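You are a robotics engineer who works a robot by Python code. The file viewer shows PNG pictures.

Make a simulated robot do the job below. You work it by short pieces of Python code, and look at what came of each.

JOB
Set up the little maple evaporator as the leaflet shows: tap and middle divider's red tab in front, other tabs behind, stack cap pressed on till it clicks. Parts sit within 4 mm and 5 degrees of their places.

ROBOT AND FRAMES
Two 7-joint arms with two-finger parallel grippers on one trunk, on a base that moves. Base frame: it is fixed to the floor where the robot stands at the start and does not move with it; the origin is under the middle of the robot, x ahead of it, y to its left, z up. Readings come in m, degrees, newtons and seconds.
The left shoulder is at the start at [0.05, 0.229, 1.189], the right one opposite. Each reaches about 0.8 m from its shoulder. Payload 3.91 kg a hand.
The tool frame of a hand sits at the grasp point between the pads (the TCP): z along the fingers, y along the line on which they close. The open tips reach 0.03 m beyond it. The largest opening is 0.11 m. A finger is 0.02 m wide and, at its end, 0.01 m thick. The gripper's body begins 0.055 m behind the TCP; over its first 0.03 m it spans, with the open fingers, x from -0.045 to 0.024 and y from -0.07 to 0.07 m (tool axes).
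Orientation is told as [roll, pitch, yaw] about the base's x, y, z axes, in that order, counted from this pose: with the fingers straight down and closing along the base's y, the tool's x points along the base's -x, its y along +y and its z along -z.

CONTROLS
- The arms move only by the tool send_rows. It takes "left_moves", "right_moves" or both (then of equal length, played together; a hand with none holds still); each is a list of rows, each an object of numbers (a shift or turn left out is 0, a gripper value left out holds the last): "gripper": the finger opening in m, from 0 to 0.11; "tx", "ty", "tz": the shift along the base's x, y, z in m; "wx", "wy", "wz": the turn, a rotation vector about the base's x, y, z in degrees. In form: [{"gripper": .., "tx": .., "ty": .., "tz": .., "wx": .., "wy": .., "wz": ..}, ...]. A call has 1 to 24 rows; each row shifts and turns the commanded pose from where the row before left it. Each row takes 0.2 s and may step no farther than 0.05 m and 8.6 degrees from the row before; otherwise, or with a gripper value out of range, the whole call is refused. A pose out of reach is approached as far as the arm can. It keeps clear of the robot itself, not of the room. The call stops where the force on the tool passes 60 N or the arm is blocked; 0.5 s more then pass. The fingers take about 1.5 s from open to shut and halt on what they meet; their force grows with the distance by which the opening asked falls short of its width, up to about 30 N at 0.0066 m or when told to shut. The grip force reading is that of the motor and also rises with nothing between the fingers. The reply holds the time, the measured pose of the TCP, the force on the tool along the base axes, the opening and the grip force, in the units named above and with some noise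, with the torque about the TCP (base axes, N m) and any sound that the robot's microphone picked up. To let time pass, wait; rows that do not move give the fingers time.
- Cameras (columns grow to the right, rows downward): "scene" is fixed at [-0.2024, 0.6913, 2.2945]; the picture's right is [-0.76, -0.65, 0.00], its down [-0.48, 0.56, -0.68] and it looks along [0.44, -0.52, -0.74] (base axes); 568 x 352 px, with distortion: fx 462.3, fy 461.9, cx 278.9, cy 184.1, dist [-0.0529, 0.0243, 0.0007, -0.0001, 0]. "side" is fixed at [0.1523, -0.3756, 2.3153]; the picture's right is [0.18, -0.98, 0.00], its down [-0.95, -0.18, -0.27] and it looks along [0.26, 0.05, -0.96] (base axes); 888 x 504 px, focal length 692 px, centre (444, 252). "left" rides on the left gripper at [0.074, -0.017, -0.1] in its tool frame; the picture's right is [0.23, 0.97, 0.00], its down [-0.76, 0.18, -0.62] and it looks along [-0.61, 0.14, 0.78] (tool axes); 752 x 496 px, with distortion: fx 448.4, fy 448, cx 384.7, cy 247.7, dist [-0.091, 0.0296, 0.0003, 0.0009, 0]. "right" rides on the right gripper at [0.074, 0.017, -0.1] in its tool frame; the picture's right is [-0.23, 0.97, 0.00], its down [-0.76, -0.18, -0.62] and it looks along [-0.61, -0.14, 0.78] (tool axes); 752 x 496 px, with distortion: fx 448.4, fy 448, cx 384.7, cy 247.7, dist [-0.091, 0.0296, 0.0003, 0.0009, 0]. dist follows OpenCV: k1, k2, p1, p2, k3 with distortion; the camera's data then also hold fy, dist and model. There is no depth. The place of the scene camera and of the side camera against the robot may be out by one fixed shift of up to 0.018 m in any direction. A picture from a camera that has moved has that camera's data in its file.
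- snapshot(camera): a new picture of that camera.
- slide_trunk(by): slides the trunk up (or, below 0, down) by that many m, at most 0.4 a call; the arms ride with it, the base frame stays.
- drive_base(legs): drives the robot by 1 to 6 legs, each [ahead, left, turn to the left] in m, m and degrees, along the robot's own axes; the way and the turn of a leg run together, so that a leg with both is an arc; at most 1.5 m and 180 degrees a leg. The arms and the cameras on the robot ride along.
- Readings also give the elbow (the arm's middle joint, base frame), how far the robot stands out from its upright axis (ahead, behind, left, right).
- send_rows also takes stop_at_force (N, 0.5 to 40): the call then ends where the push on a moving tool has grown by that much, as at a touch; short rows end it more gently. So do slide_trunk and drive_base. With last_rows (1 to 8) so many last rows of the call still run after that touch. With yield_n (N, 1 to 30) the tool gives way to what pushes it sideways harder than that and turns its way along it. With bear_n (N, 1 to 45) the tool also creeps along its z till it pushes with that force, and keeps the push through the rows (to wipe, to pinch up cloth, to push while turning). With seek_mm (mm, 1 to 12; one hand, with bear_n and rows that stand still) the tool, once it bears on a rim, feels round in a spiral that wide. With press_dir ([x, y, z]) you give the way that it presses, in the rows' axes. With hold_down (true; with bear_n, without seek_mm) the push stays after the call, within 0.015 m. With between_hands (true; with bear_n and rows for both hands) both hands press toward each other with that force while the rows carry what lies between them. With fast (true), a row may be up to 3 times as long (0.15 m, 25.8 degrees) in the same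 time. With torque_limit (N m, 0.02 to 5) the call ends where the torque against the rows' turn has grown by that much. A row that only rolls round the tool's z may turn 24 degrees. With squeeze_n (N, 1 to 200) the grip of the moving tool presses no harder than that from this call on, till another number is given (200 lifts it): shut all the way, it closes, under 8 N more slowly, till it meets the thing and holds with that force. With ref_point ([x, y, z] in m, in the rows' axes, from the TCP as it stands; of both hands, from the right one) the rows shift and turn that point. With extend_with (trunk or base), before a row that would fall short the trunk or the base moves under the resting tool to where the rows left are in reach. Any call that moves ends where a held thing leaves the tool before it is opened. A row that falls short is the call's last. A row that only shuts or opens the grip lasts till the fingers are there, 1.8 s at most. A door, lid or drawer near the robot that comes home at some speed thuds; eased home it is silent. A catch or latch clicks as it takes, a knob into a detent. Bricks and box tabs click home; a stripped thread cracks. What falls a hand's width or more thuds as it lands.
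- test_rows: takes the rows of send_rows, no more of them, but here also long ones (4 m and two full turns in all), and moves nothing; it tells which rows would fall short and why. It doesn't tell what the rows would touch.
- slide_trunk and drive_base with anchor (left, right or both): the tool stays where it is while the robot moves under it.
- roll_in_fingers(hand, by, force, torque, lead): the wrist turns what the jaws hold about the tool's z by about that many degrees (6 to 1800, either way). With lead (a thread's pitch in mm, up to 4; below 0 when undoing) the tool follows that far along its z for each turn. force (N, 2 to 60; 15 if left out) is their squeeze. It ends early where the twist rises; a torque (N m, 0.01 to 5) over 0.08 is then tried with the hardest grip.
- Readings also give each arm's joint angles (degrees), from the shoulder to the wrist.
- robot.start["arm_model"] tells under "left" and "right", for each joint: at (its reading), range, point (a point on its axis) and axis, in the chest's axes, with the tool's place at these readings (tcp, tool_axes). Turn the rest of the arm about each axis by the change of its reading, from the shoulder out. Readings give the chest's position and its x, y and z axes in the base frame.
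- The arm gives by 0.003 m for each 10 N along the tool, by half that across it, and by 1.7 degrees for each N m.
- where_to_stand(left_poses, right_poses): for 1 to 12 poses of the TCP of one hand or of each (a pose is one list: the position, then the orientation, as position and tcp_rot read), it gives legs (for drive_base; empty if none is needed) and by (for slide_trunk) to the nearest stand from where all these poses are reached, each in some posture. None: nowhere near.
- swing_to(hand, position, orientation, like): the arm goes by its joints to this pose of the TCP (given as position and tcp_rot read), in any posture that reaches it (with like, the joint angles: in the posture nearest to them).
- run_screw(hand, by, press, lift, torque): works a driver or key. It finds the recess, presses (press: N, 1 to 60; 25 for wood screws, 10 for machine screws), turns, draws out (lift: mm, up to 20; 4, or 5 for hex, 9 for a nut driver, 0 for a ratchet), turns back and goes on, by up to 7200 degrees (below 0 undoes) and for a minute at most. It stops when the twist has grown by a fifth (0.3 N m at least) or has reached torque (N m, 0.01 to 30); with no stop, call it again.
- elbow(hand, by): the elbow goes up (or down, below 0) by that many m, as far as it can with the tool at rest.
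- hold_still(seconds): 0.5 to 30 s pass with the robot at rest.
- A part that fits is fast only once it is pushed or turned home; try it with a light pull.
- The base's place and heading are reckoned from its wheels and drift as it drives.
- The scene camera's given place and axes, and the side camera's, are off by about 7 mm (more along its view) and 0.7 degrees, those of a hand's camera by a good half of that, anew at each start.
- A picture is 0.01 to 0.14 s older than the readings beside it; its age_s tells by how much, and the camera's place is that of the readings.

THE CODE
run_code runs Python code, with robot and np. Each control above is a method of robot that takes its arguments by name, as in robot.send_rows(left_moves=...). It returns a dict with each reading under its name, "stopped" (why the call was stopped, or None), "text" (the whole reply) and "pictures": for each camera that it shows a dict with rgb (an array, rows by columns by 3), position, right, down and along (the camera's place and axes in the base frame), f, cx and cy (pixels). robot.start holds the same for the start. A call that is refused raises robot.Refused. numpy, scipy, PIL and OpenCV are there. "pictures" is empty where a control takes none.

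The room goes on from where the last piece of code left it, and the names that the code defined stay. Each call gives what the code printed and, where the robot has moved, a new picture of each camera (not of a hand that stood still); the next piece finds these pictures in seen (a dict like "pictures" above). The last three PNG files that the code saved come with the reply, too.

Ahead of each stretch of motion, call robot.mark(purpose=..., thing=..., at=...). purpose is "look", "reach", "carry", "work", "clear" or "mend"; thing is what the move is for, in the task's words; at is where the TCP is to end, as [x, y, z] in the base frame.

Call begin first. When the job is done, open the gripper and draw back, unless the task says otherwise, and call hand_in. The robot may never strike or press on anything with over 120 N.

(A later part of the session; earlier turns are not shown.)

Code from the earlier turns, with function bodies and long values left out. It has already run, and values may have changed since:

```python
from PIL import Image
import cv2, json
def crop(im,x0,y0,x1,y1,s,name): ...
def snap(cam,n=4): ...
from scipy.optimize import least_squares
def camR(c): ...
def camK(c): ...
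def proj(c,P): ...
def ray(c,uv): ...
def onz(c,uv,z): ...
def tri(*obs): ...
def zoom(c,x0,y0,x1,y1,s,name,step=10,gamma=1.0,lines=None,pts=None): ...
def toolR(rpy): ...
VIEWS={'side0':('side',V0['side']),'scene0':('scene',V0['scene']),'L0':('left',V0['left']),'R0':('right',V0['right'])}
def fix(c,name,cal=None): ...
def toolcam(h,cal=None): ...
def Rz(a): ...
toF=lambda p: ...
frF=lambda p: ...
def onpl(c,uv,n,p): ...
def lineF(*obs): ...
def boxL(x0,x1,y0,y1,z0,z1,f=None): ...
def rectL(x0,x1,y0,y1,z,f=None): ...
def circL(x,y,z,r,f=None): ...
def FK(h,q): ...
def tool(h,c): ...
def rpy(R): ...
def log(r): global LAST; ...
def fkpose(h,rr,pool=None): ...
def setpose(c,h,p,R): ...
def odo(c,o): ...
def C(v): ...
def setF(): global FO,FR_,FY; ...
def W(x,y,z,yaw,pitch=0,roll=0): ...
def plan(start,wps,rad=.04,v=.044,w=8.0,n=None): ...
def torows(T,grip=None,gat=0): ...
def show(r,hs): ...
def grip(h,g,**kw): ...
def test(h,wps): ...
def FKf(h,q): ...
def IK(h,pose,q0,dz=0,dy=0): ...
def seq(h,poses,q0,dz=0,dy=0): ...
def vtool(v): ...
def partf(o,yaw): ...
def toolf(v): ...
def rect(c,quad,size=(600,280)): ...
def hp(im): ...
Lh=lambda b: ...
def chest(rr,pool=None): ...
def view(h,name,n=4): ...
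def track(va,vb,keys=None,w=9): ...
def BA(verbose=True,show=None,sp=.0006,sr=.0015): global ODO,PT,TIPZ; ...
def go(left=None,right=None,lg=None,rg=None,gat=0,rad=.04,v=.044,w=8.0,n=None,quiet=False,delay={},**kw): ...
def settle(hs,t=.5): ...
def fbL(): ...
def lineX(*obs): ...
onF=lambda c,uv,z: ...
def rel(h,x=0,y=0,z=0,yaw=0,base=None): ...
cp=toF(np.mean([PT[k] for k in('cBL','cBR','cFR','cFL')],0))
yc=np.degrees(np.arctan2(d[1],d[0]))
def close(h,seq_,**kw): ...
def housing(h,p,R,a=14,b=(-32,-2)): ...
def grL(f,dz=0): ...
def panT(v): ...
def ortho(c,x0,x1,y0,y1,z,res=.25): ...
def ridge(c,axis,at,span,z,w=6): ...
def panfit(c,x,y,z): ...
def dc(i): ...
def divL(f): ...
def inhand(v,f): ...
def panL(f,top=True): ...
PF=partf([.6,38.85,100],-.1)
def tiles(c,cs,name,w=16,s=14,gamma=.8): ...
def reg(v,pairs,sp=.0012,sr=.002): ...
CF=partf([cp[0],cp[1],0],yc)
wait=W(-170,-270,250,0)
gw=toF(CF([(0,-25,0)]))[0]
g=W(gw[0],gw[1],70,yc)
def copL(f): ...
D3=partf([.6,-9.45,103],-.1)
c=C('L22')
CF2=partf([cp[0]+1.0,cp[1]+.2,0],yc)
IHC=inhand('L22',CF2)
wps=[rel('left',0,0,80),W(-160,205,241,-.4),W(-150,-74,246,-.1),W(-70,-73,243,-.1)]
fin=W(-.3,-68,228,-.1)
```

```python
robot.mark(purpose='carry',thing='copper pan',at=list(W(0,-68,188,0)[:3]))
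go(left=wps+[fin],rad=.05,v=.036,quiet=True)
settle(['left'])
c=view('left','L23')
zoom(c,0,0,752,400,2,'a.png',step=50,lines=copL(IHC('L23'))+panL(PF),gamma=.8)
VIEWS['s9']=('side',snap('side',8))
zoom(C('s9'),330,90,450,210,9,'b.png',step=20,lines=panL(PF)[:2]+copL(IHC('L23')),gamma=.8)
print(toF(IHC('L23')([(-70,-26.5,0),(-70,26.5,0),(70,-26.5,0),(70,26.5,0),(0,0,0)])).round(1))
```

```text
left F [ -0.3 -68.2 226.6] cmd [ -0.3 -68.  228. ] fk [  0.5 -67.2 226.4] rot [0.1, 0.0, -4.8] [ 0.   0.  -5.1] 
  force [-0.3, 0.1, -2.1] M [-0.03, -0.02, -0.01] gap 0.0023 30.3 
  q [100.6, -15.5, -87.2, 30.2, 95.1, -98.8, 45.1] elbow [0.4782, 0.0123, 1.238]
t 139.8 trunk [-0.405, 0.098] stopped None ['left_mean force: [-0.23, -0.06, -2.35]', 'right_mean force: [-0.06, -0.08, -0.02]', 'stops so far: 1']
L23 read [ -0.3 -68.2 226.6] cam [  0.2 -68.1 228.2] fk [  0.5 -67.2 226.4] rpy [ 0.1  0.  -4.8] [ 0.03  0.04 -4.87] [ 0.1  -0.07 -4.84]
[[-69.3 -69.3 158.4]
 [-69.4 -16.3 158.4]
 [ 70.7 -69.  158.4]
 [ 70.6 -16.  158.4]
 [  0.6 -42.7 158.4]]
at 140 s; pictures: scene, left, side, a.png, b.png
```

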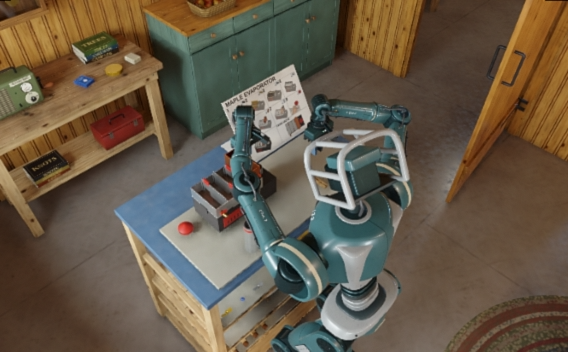

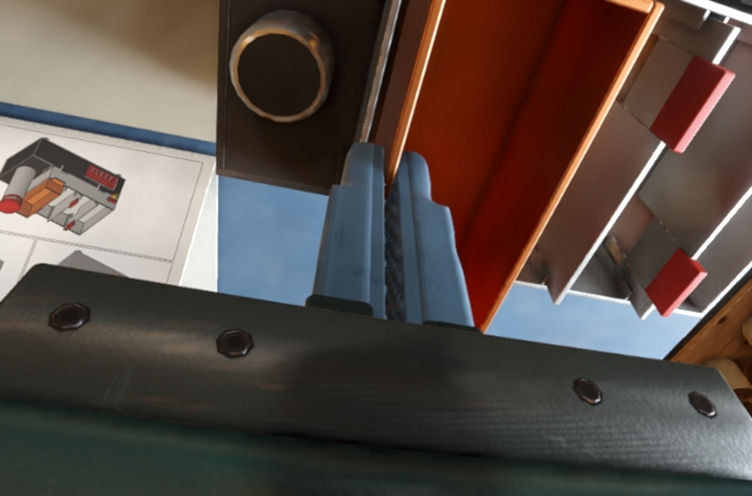

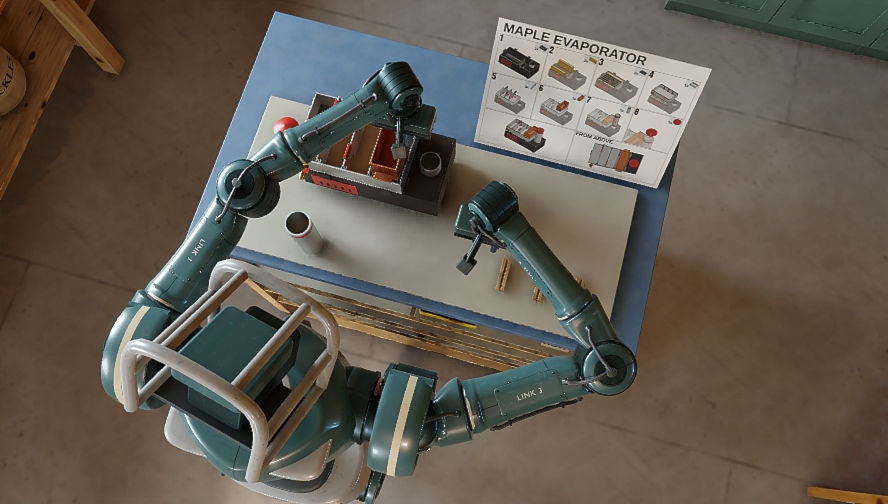

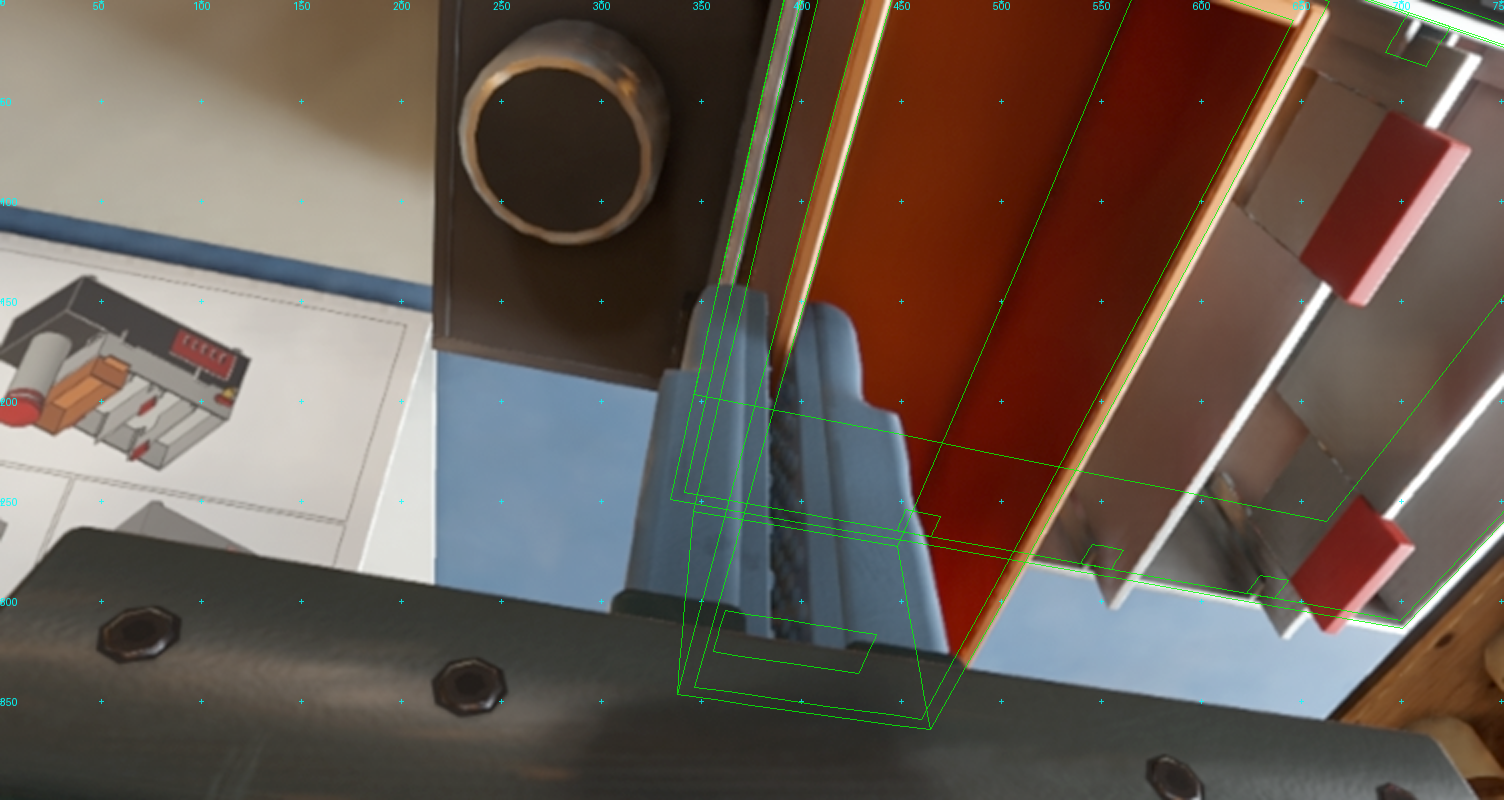

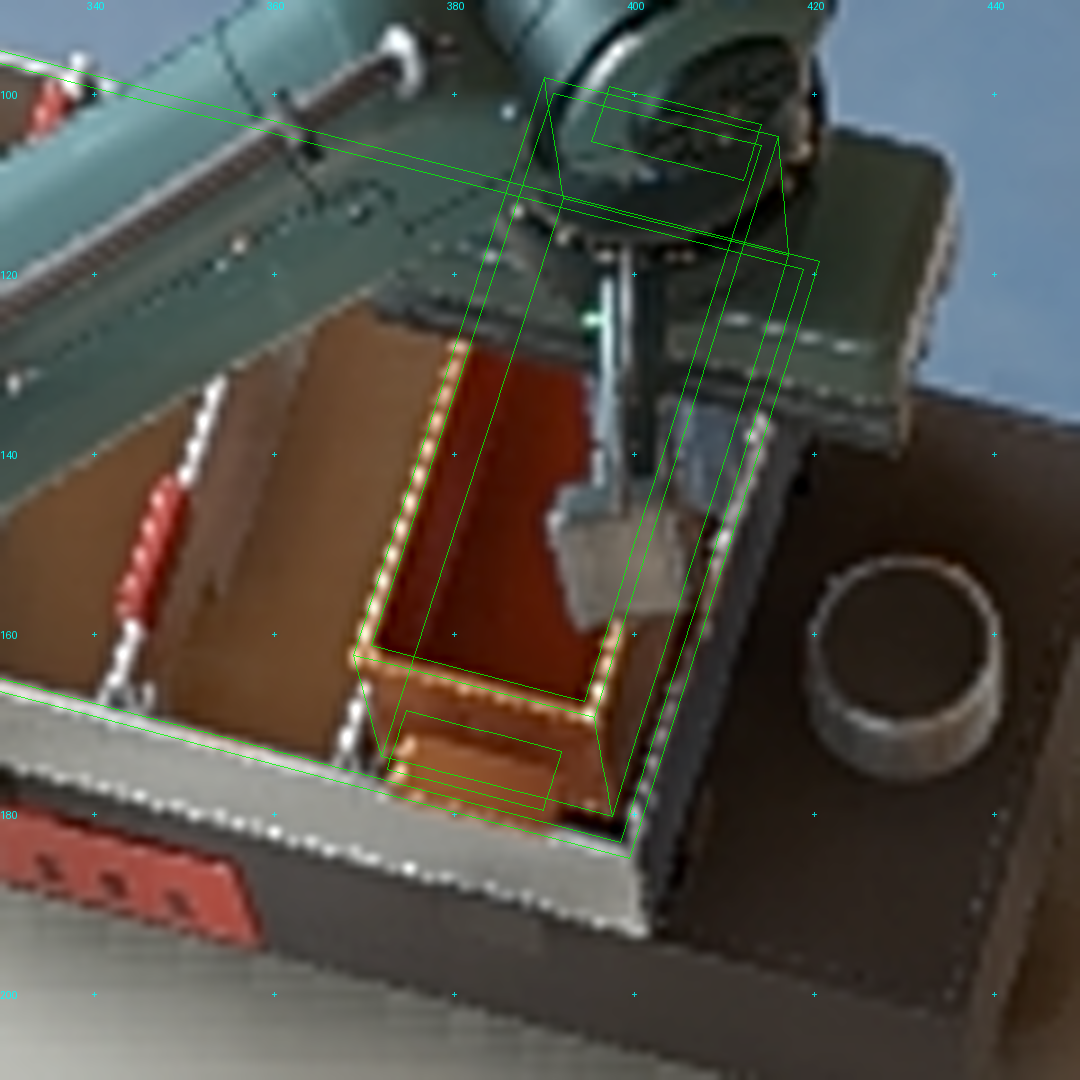

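```python
r=go(left=[rel('left',0.1,-.4,-5,-.2),rel('left',0.1,-.4,-43,-.2)],v=.005,rad=.001,stop_at_force=4)
c=view('left','L24')
print(toF(IHC('L24')([(-70,-26.5,0),(-70,26.5,0),(70,-26.5,0),(70,26.5,0),(0,0,0)])).round(1))
zoom(c,0,0,752,400,2,'a.png',step=50,lines=copL(IHC('L24'))+panL(PF),gamma=.8)
VIEWS['s9']=('side',snap('side',8))
zoom(C('s9'),350,140,420,210,15,'b.png',step=20,gamma=.8)
```

```text
left F [ -0.7 -68.1 199.8] cmd [  0.1 -67.8 200.9] fk [  0.9 -67.6 201.9] rot [0.0, -0.1, -5.3] [ 0.  -0.1 -5.3] 
  force [-0.4, 0.1, -2.4] M [-0.05, -0.02, 0.01] gap 0.0023 30.2 
  q [98.8, -14.3, -90.5, 33.0, 96.9, -95.7, 46.0] elbow [0.4836, 0.021, 1.2286]
t 142.0 trunk [-0.406, 0.097] stopped stopped in row 8 (left hand): the force on the tool changed by as much as was asked; the commanded pose now lies on the row's line, as far along as the tool got ["left joints allow a turn about the tool's z of: [210.0, -120.0]", 'stops so far: 1', "stopped in row 8 (left hand): the force on the tool changed by as much as was asked; the commanded pose now lies on the row's line, as far along as the tool got"]
L24 read [ -0.7 -68.1 199.8] cam [ -0.2 -68.5 200.3] fk [  0.9 -67.6 201.9] rpy [ 0.  -0.1 -5.3] [ 0.01  0.03 -5.46] [ 0.01  0.01 -5.21]
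[[-69.2 -69.  131.9]
 [-68.9 -16.  131.9]
 [ 70.8 -70.  132. ]
 [ 71.1 -17.  132. ]
 [  0.9 -43.  132. ]]
at 142 s; pictures: scene, left, side, a.png, b.png
```

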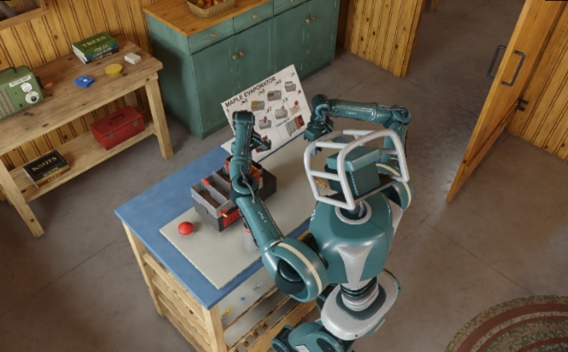

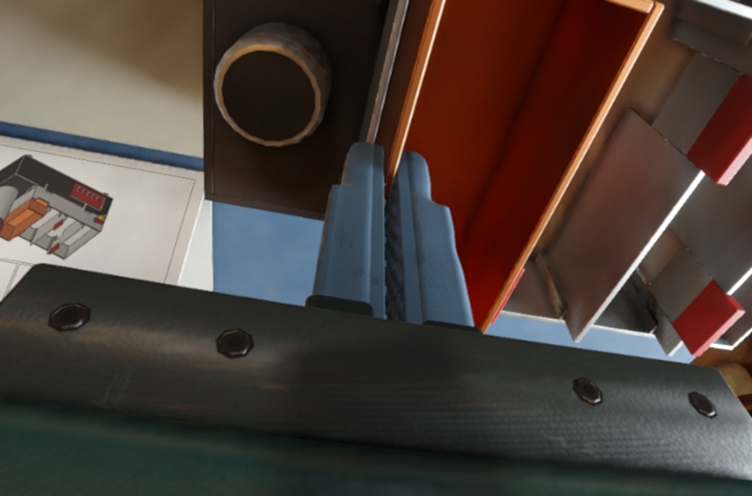

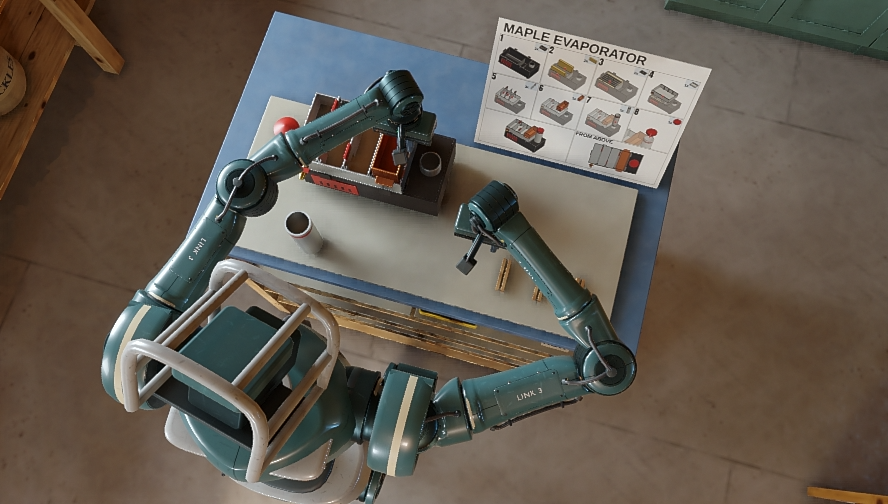

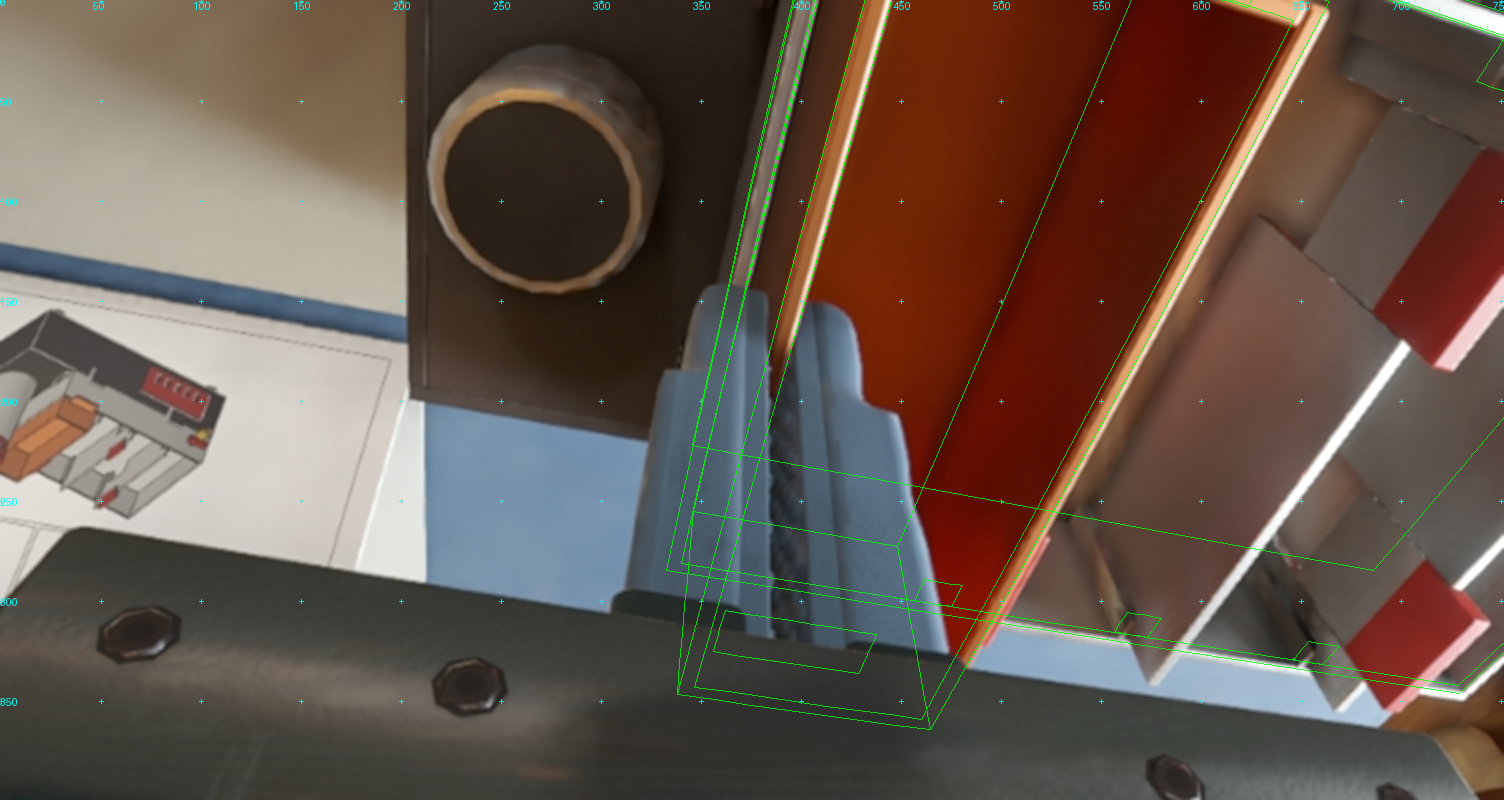

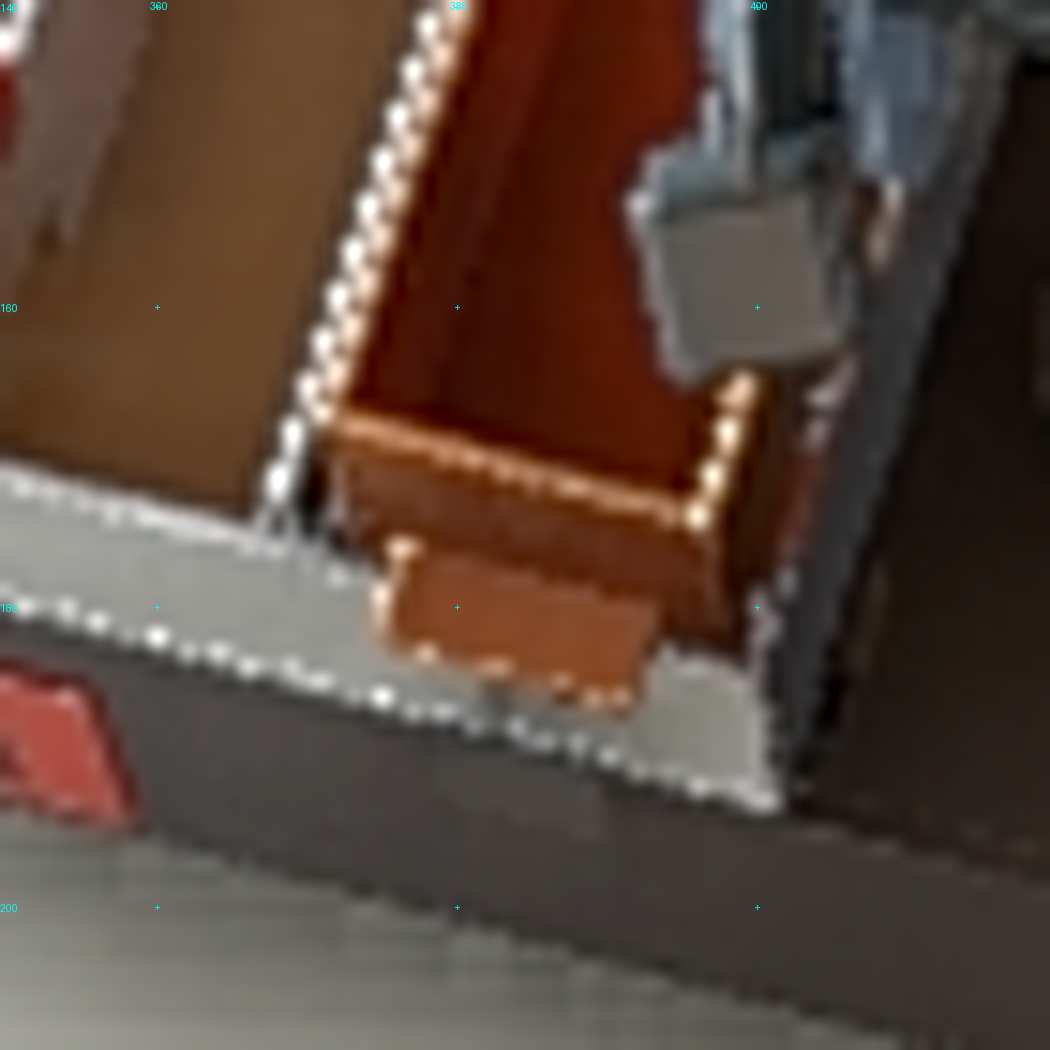

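```python
cs=C('s9')
for uv in((376,175.3),(393.5,179.5)): print('lip root',[onF(cs,uv,z).round(1) for z in(150,153,156)])
hov=W(29,228,112,-90)
robot.mark(purpose='clear',thing='copper pan',at=list(rel('left',0,0,34)[:3]))
go(left=[rel('left',0,0,-.7)],quiet=True)
print(LAST['left_wrist_force'])
close('left',[.016])
go(left=[rel('left',0,0,26)],v=.014)
test('left',[W(-5,-60,238,-3),W(20,170,238,-70),W(29,228,170,-90),hov])
test('right',[W(-200.1,100.2,215,0),W(-200.1,100.2,135,0)])
```

```text
lip root [array([[-67.9, -23.5, 150. ]]), array([[-68.9, -24.1, 153. ]]), array([[-70. , -24.7, 156. ]])]
lip root [array([[-67.1, -59.7, 150. ]]), array([[-68.1, -60.2, 153. ]]), array([[-69.2, -60.8, 156. ]])]
[0.2, 0.2, -2.6]
left F [ -1.1 -68.3 201.4] cmd [  0.1 -67.8 200.2] fk [ -0.1 -67.4 201.9] rot [0.0, -0.1, -5.3] [ 0.  -0.1 -5.3] 
  force [-0.9, -0.9, -0.4] M [-0.01, 0.02, -0.01] gap 0.0166 0.1 
  q [98.8, -14.0, -90.5, 33.7, 96.9, -95.7, 46.3] elbow [0.4841, 0.0231, 1.2292]
t 143.3 trunk [-0.406, 0.097] stopped None ['left_mean force: [-0.03, -0.24, -0.7]', 'right_mean force: [-0.1, 0.17, 0.03]', "left joints allow a turn about the tool's z of: [210.0, -120.0]", 'stops so far: 1']
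left F [ -1.4 -68.1 226.2] cmd [  0.1 -67.8 226.2] fk [ -0.3 -68.4 227. ] rot [-0.1, 0.0, -5.5] [ 0.  -0.1 -5.3] 
  force [-1.1, 0.0, 0.1] M [0.0, -0.02, -0.02] gap 0.0166 0.0 
  q [101.1, -15.5, -89.0, 30.4, 97.1, -98.2, 44.7] elbow [0.478, 0.0151, 1.2394]
t 144.4 trunk [-0.406, 0.097] stopped None ["left joints allow a turn about the tool's z of: [210.0, -120.0]", 'stops so far: 1']
left every row is in reach 

right right hand would fall short: row 1, 2 (row 1: the arm would meet the other arm; short by 0.085 m and 0.0 degrees; the last pose is in reach with the trunk moved by 0.05 m; with extend_with the robot looks for a place from which the rows are in reach)
at 144 s; pictures: scene, left, side
```

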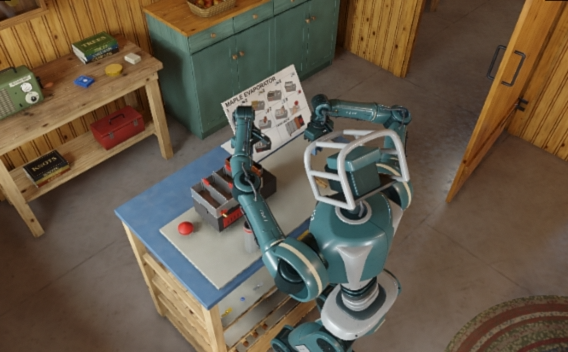

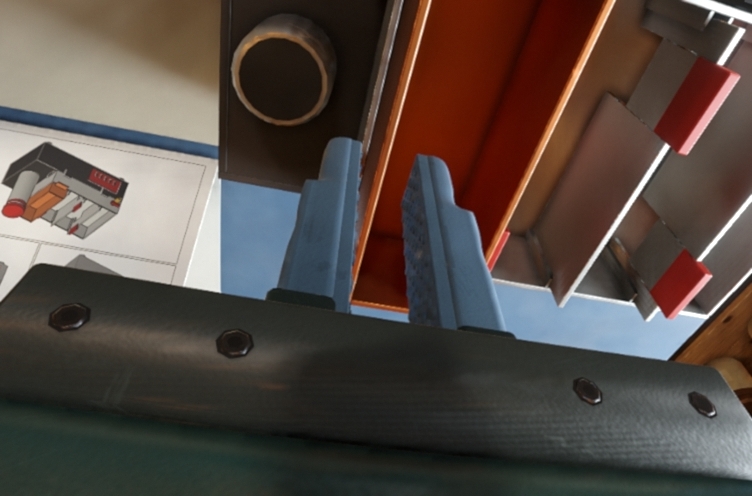

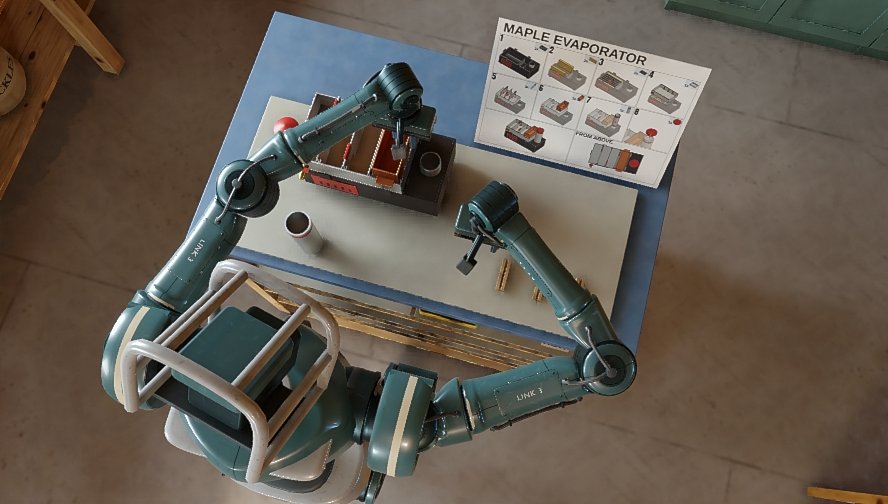

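```python
view('left','L25')
robot.mark(purpose='reach',thing='stack (right hand) and stack cap (left hand)',at=list(W(-200.1,100.2,135,0)[:3]))
go(left=[W(-5,-55,238,-4),W(20,170,238,-68),W(29,228,170,-88),hov],right=[W(-200.1,100.2,228,0),W(-200.1,100.2,185,0)],lg=.080,rg=.074,gat=1,delay={'right':4},rad=.04,quiet=True)
settle(['left','right'])
cl=view('left','L26'); cr=view('right','R36')
zoom(cr,200,0,600,330,3,'a.png',step=50,lines=circL(-200.1,100.2,139.5,26)+circL(-200.1,100.2,139.5,23)+circL(-200.1,100.2,0,26),gamma=.8)
zoom(cl,250,0,550,250,4,'b.png',step=20,gamma=.8)
VIEWS['s10']=('side',snap('side',8))
KF=partf([.6,-42.9,132],-.1)
zoom(C('s10'),270,70,470,230,7,'c.png',step=20,lines=panL(PF)[:2]+copL(KF)[1:2],gamma=.8)
```

```text
L25 read [ -1.4 -68.1 226.2] cam [ -0.8 -69.7 226.8] fk [ -0.3 -68.4 227. ] rpy [-0.1  0.  -5.5] [-0.04  0.02 -5.39] [ 0.04 -0.04 -5.41]
left F [ 26.9 228.3 109.5] cmd [ 29. 228. 112.] fk [ 27.9 228.7 110.1] rot [0.1, 0.2, -95.0] [  0.   0. -95.] 
  force [0.0, -0.1, -0.7] M [0.0, 0.03, 0.02] gap 0.0794 0.0 
  q [87.5, 29.9, -88.2, 62.6, 87.6, -89.6, -58.6] elbow [0.4832, 0.2536, 1.1734]
right F [-198.2   99.9  185.7] cmd [-200.1  100.2  185. ] fk [-198.1  101.1  186.3] rot [-0.2, -0.1, -5.2] [ 0.  0. -5.] 
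  force [0.0, -0.4, 0.6] M [0.0, -0.02, 0.01] gap 0.0737 0.0 
  q [99.7, -1.6, -88.6, 90.5, -80.4, 91.1, -86.1] elbow [0.4729, -0.3127, 1.2404]
t 148.4 trunk [-0.406, 0.097] stopped None ['left_mean force: [0.02, 0.21, -0.12]', 'right_mean force: [-0.3, 0.17, 0.09]', 'stops so far: 1']
L26 read [ 26.9 228.3 109.5] cam [ 25.6 227.3 110.7] fk [ 27.9 228.7 110.1] rpy [  0.1   0.2 -95. ] [  0.02   0.19 -95.08] [  0.02   0.24 -94.89]
R36 read [-198.2   99.9  185.7] cam [-200.   100.2  185.1] fk [-198.1  101.1  186.3] rpy [-0.2 -0.1 -5.2] [-0.11 -0.13 -5.26] [-0.06 -0.11 -5.21]
at 148 s; pictures: scene, right, left, side, a.png, b.png, c.png
```

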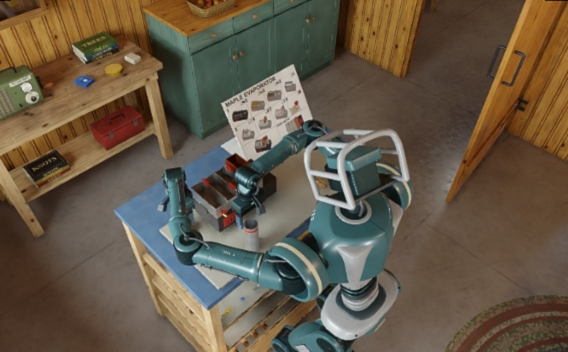

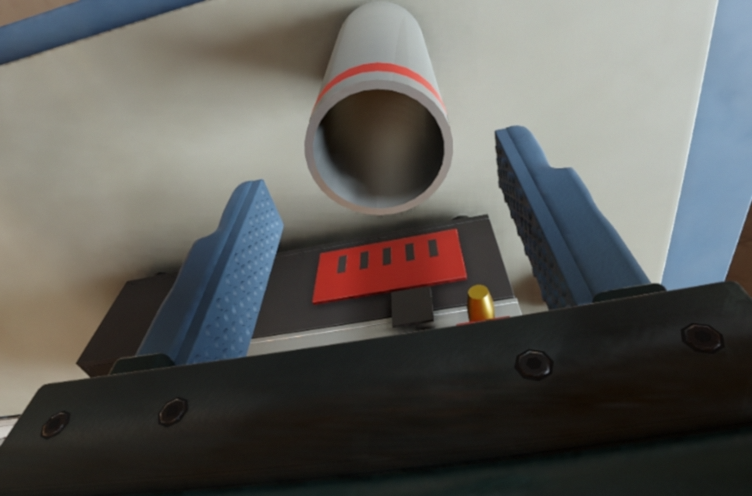

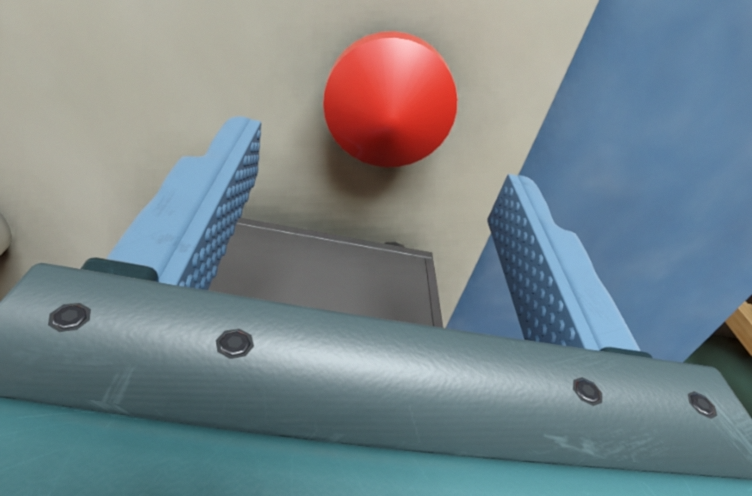

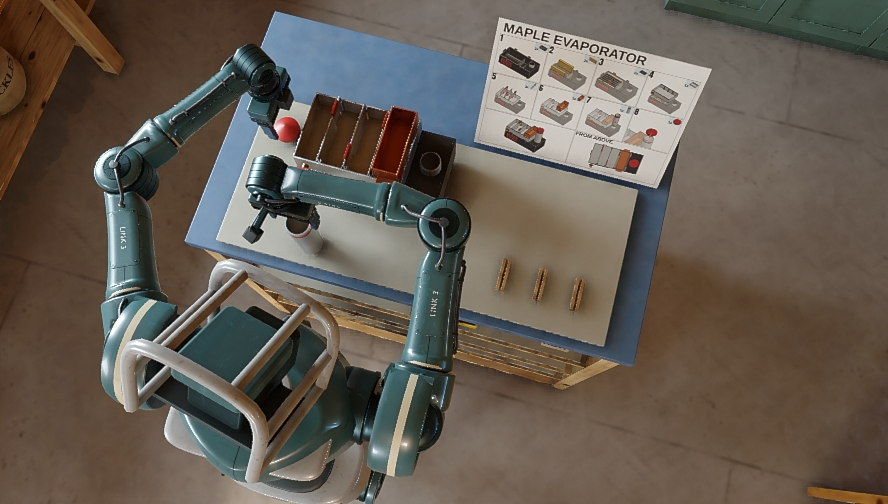

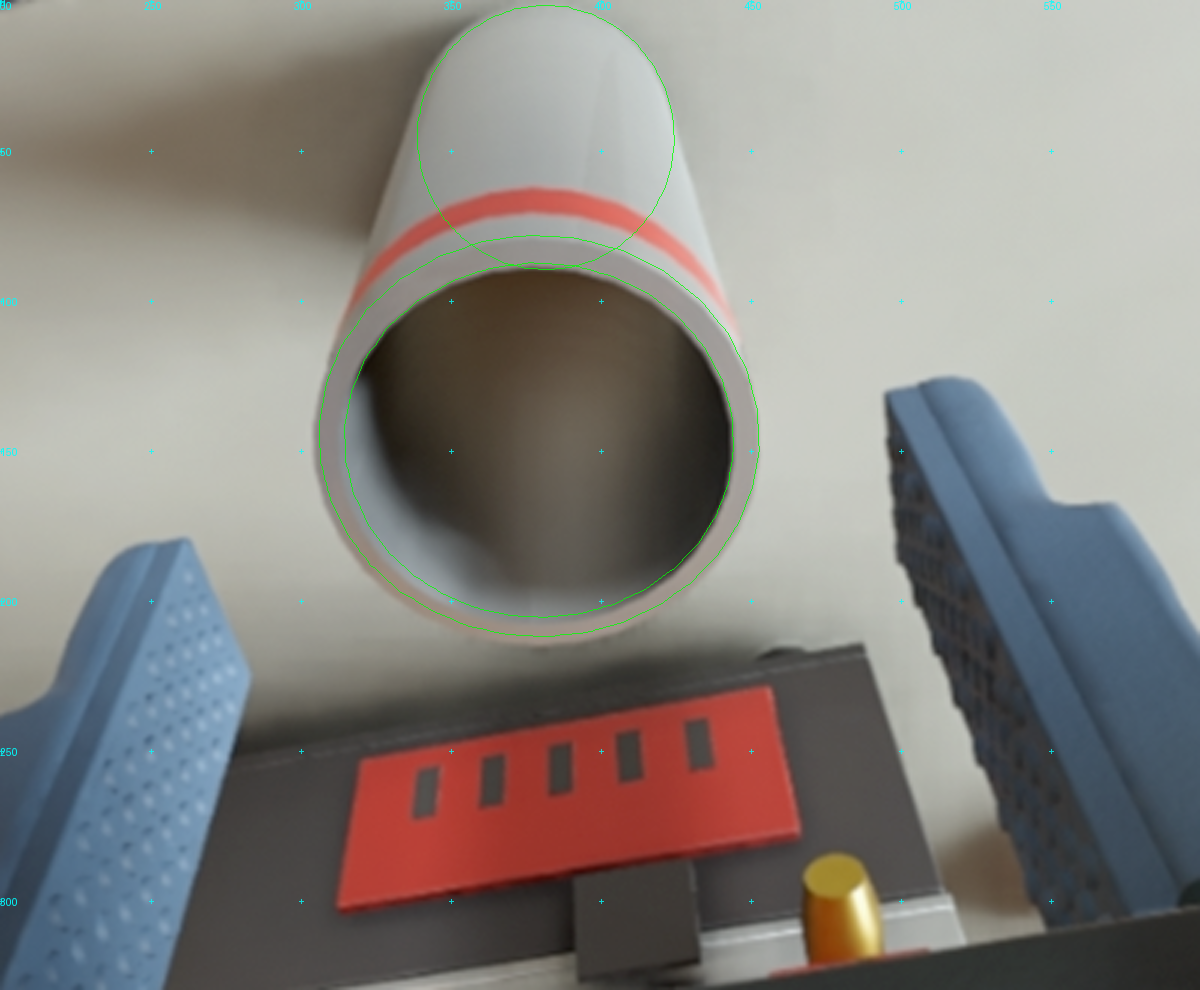

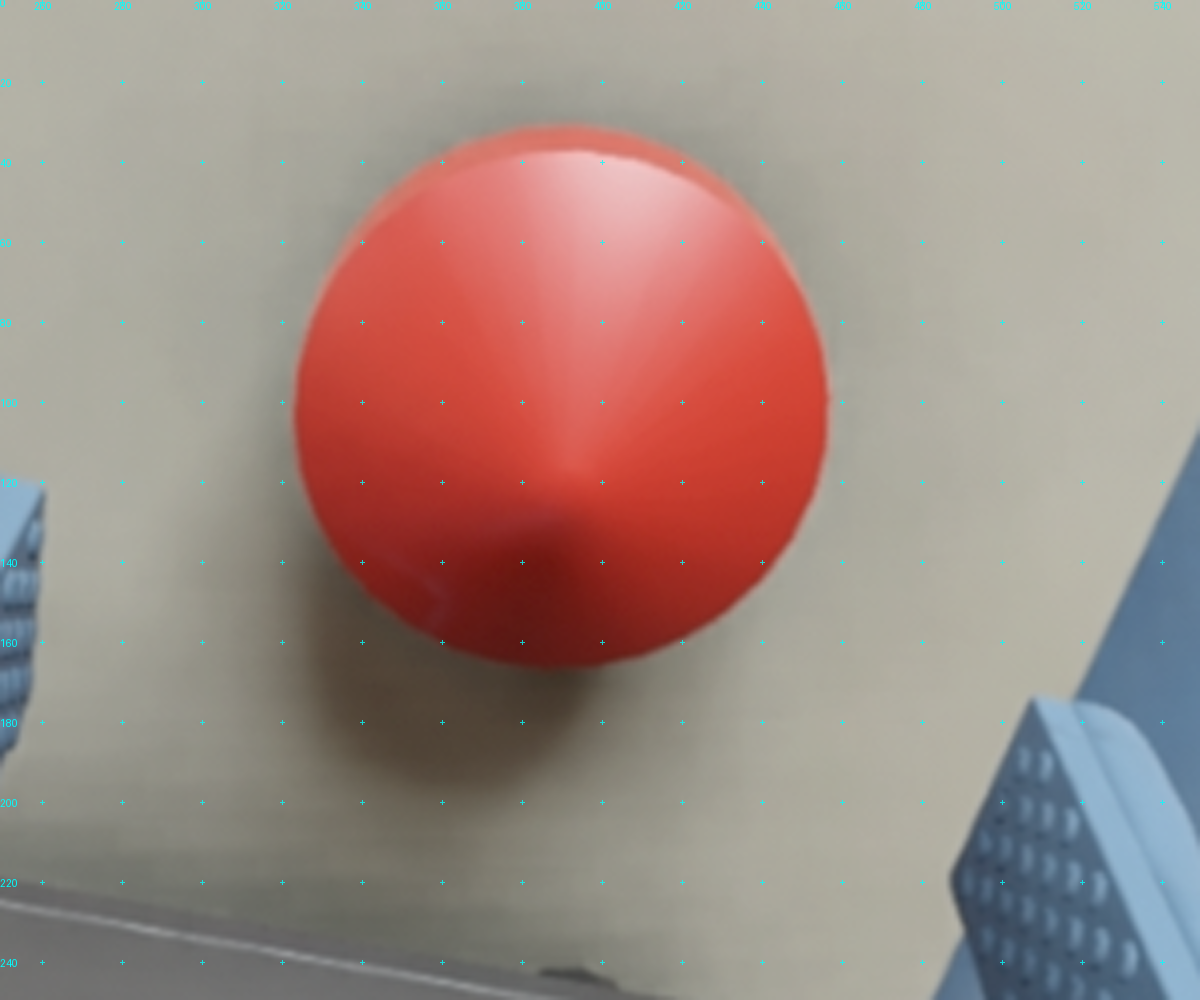

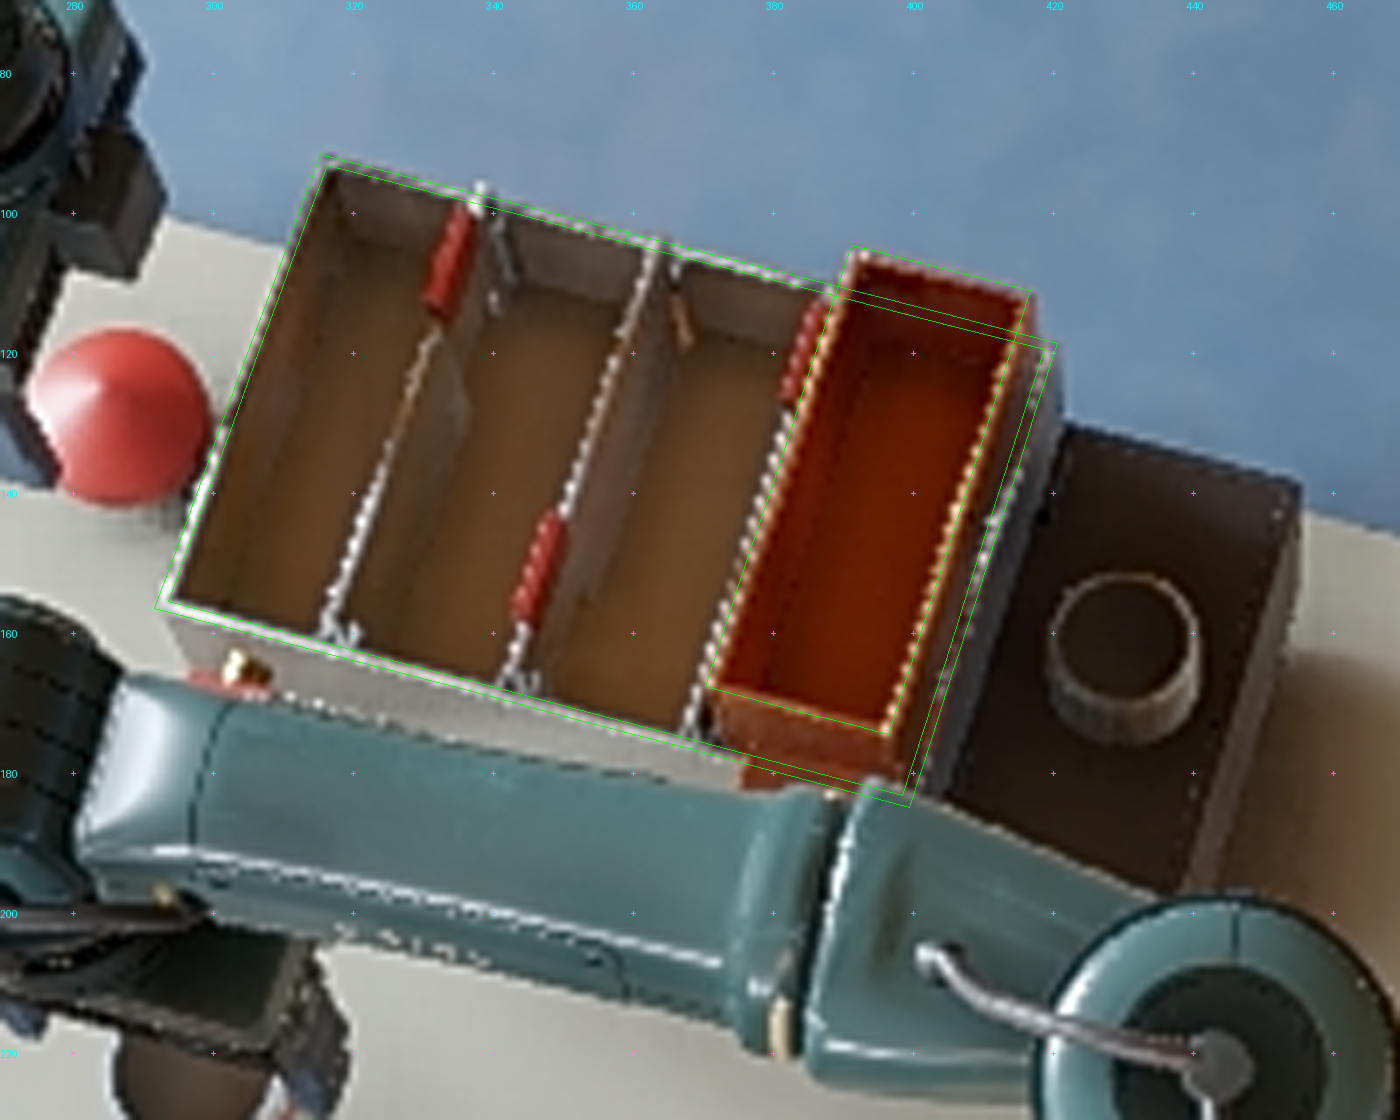

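```python
from scipy.ndimage import map_coordinates
def edgepts(c,x,y,z,r,w=2.0,a0=0,a1=360,n=48,f=None,sign=0):
    f=f or frF; im=cv2.GaussianBlur(c['rgb'].astype(np.float32),(0,0),.7); out=[]
    for a in np.radians(np.linspace(a0,a1,n,endpoint=False)):
        rr=np.linspace(r-w,r+w,41); P=f(np.c_[x+rr*np.cos(a),y+rr*np.sin(a),rr*0+z]); u=proj(c,P)
        if u.min()<1 or u[:,0].max()>im.shape[1]-2 or u[:,1].max()>im.shape[0]-2: continue
        s=np.stack([map_coordinates(im[...,k],[u[:,1],u[:,0]],order=3,prefilter=False) for k in range(3)],1)
        d=np.gradient(s,axis=0); g=np.linalg.norm(d,axis=1) if sign==0 else sign*d.sum(1)
        i=np.argmax(g)
        if 0<i<40: out.append(u[i])
    return np.array(out)
def circfit(c,U,z):
    P=np.array([onF(c,u,z)[0] for u in U])[:,:2]
    s=least_squares(lambda p:np.linalg.norm(P-p[:2],axis=1)-p[2],np.r_[P.mean(0),20],loss='soft_l1',f_scale=.15)
    return np.r_[s.x,np.median(abs(s.fun))].round(2)
cr=C('R36')
Uo=edgepts(cr,-199,100,140,26.4,1.3,-95,95); Ui=edgepts(cr,-199,100,140,23,1.5,sign=1)
for z in(138,140,142): print('stack',z,circfit(cr,Uo,z),circfit(cr,Ui,z))
for v in('L23','L24','L25','R34','R35'):
    c=C(v); U=edgepts(c,0,-114,126,18.5,2.0,sign=1); print('collar',v,[circfit(c,U,z) for z in(124,126,128)])
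ims=[]
for v in('L0','L13','L14','R26','R27','R30','L20','L26','s8','scene2'):
    c=C(v); u=proj(c,frF([[29,228,20]]))[0]; u2=proj(c,circL(29,228,20,45)[0]); w=int(np.abs(u2-u).max())
    x0,y0=int(u[0]-w),int(u[1]-w); pad=np.pad(c['rgb'],((300,300),(300,300),(0,0)))
    print(v,u.round(),w,toF(c['position']).round())
    ims.append(cv2.resize(pad[y0+300:y0+300+2*w,x0+300:x0+300+2*w],(300,300),interpolation=cv2.INTER_CUBIC))
Image.fromarray(np.vstack([np.hstack(ims[:5]),np.hstack(ims[5:])])).save('a.png')
```

```text
stack 138 [-198.53   99.51   26.6     0.04] [-198.67   99.59   23.42    0.03]
stack 140 [-199.51   99.77   26.24    0.04] [-199.65   99.85   23.1     0.03]
stack 142 [-200.49  100.02   25.87    0.04] [-200.62  100.1    22.78    0.03]
collar L23 [array([   2.59, -114.86,   18.86,    0.06]), array([   1.88, -114.57,   18.68,    0.06]), array([   1.17, -114.28,   18.5 ,    0.06])]
collar L24 [array([   2.57, -114.71,   18.97,    0.05]), array([   1.76, -114.37,   18.76,    0.04]), array([   0.94, -114.04,   18.54,    0.04])]
collar L25 [array([   2.8 , -115.15,   18.99,    0.06]), array([   2.08, -114.85,   18.8 ,    0.06]), array([   1.36, -114.56,   18.62,    0.06])]
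collar R34 [array([   1.49, -117.5 ,   18.82,    0.06]), array([   0.75, -116.22,   18.63,    0.06]), array([   0.02, -114.93,   18.44,    0.05])]
collar R35 [array([   2.51, -118.5 ,   19.02,    0.07]), array([   1.5 , -116.75,   18.76,    0.07]), array([   0.48, -115.01,   18.5 ,    0.06])]
L0 [402. 284.] 33 [-351.   73.  456.]
L13 [297. 287.] 55 [-231.  239.  285.]
L14 [297. 286.] 55 [-231.  239.  285.]
R26 [215. 128.] 66 [ 31.  81. 337.]
R27 [181. 141.] 77 [ 33.  80. 285.]
R30 [669.  29.] 80 [-71.  61. 324.]
L20 [297. 286.] 55 [-231.  238.  285.]
L26 [385. 106.] 111 [ 10. 298. 212.]
s8 [287. 130.] 20 [-526. -296. 1440.]
scene2 [186. 228.] 11 [-965.  737. 1416.]
at 148 s; pictures: a.png
```

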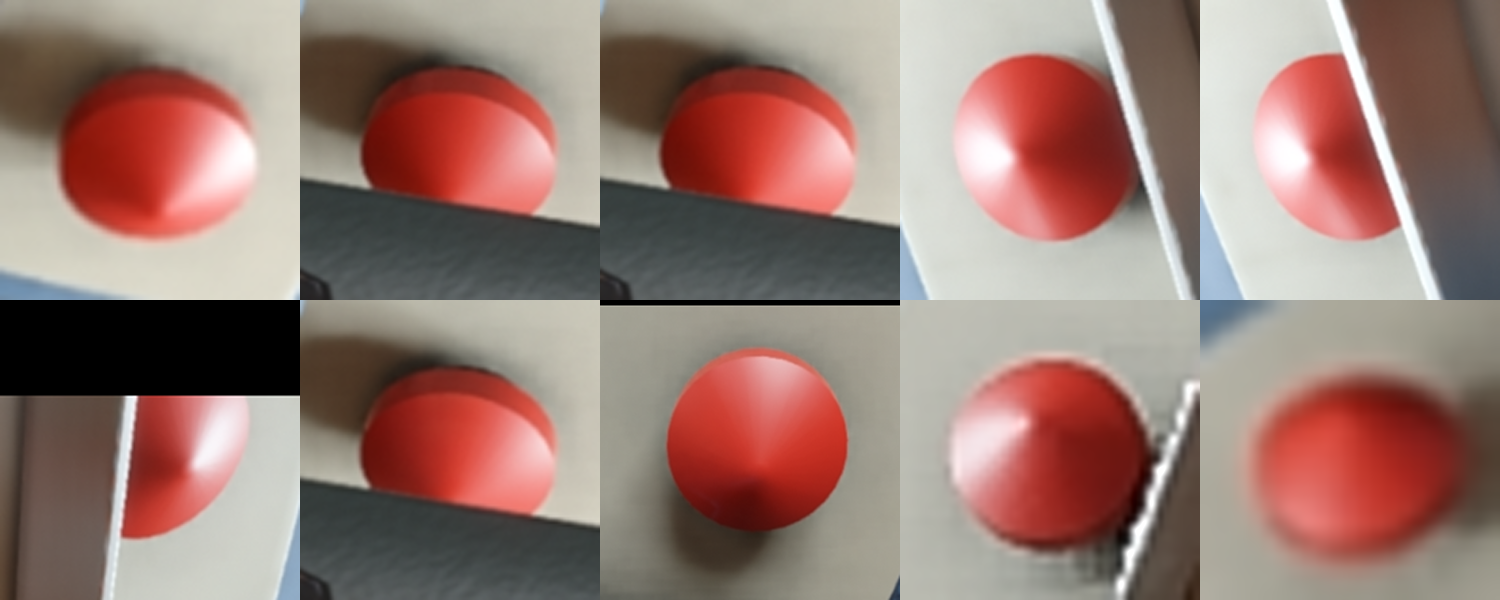

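```python
obs=[]
c=C('L26'); obs.append((c,'top',edgepts(c,29,228,24,27.5,2.5,-170,10)))
c=C('L20'); obs.append((c,'top',edgepts(c,29,228,24,27.5,3,130,230))); obs.append((c,'bot',edgepts(c,29,228,12,27.5,3,130,230)))
c=C('R26'); obs.append((c,'top',edgepts(c,29,228,24,27.5,2.5,0,180)))
c=C('L0'); obs.append((c,'top',edgepts(c,29,228,24,27.5,3,-60,100)))
c=C('L26'); obs.append((c,'bot',edgepts(c,29,228,12,27.5,1.5,70,140)))
def res(p):
    out=[]
    for c,k,U in obs:
        P=np.array([onF(c,u,p[3] if k=='top' else p[4])[0] for u in U])[:,:2]
        out.append(np.linalg.norm(P-p[:2],axis=1)-p[2])
    return np.concatenate(out)
s=least_squares(res,[29,228,27.5,24,12],loss='soft_l1',f_scale=.3); capp=s.x; print(capp.round(2),np.median(abs(s.fun)))
def capL(f): return circL(0,0,capp[3],capp[2],f)+circL(0,0,capp[4],capp[2],f)+circL(0,0,0,22.5,f)+[f([(0,0,40),(0,0,44)])]
CP=partf([capp[0],capp[1],0],0)
zoom(C('L20'),250,240,345,320,12,'a.png',lines=capL(CP),gamma=.6)
zoom(C('L20'),250,240,345,320,12,'b.png',gamma=.5)
zoom(C('L26'),300,10,480,190,5,'c.png',step=20,lines=capL(CP),gamma=.8)
```

```text
[ 29.75 229.23  28.25  24.63  13.3 ] 0.3189308131569071
at 148 s; pictures: a.png, b.png, c.png
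```

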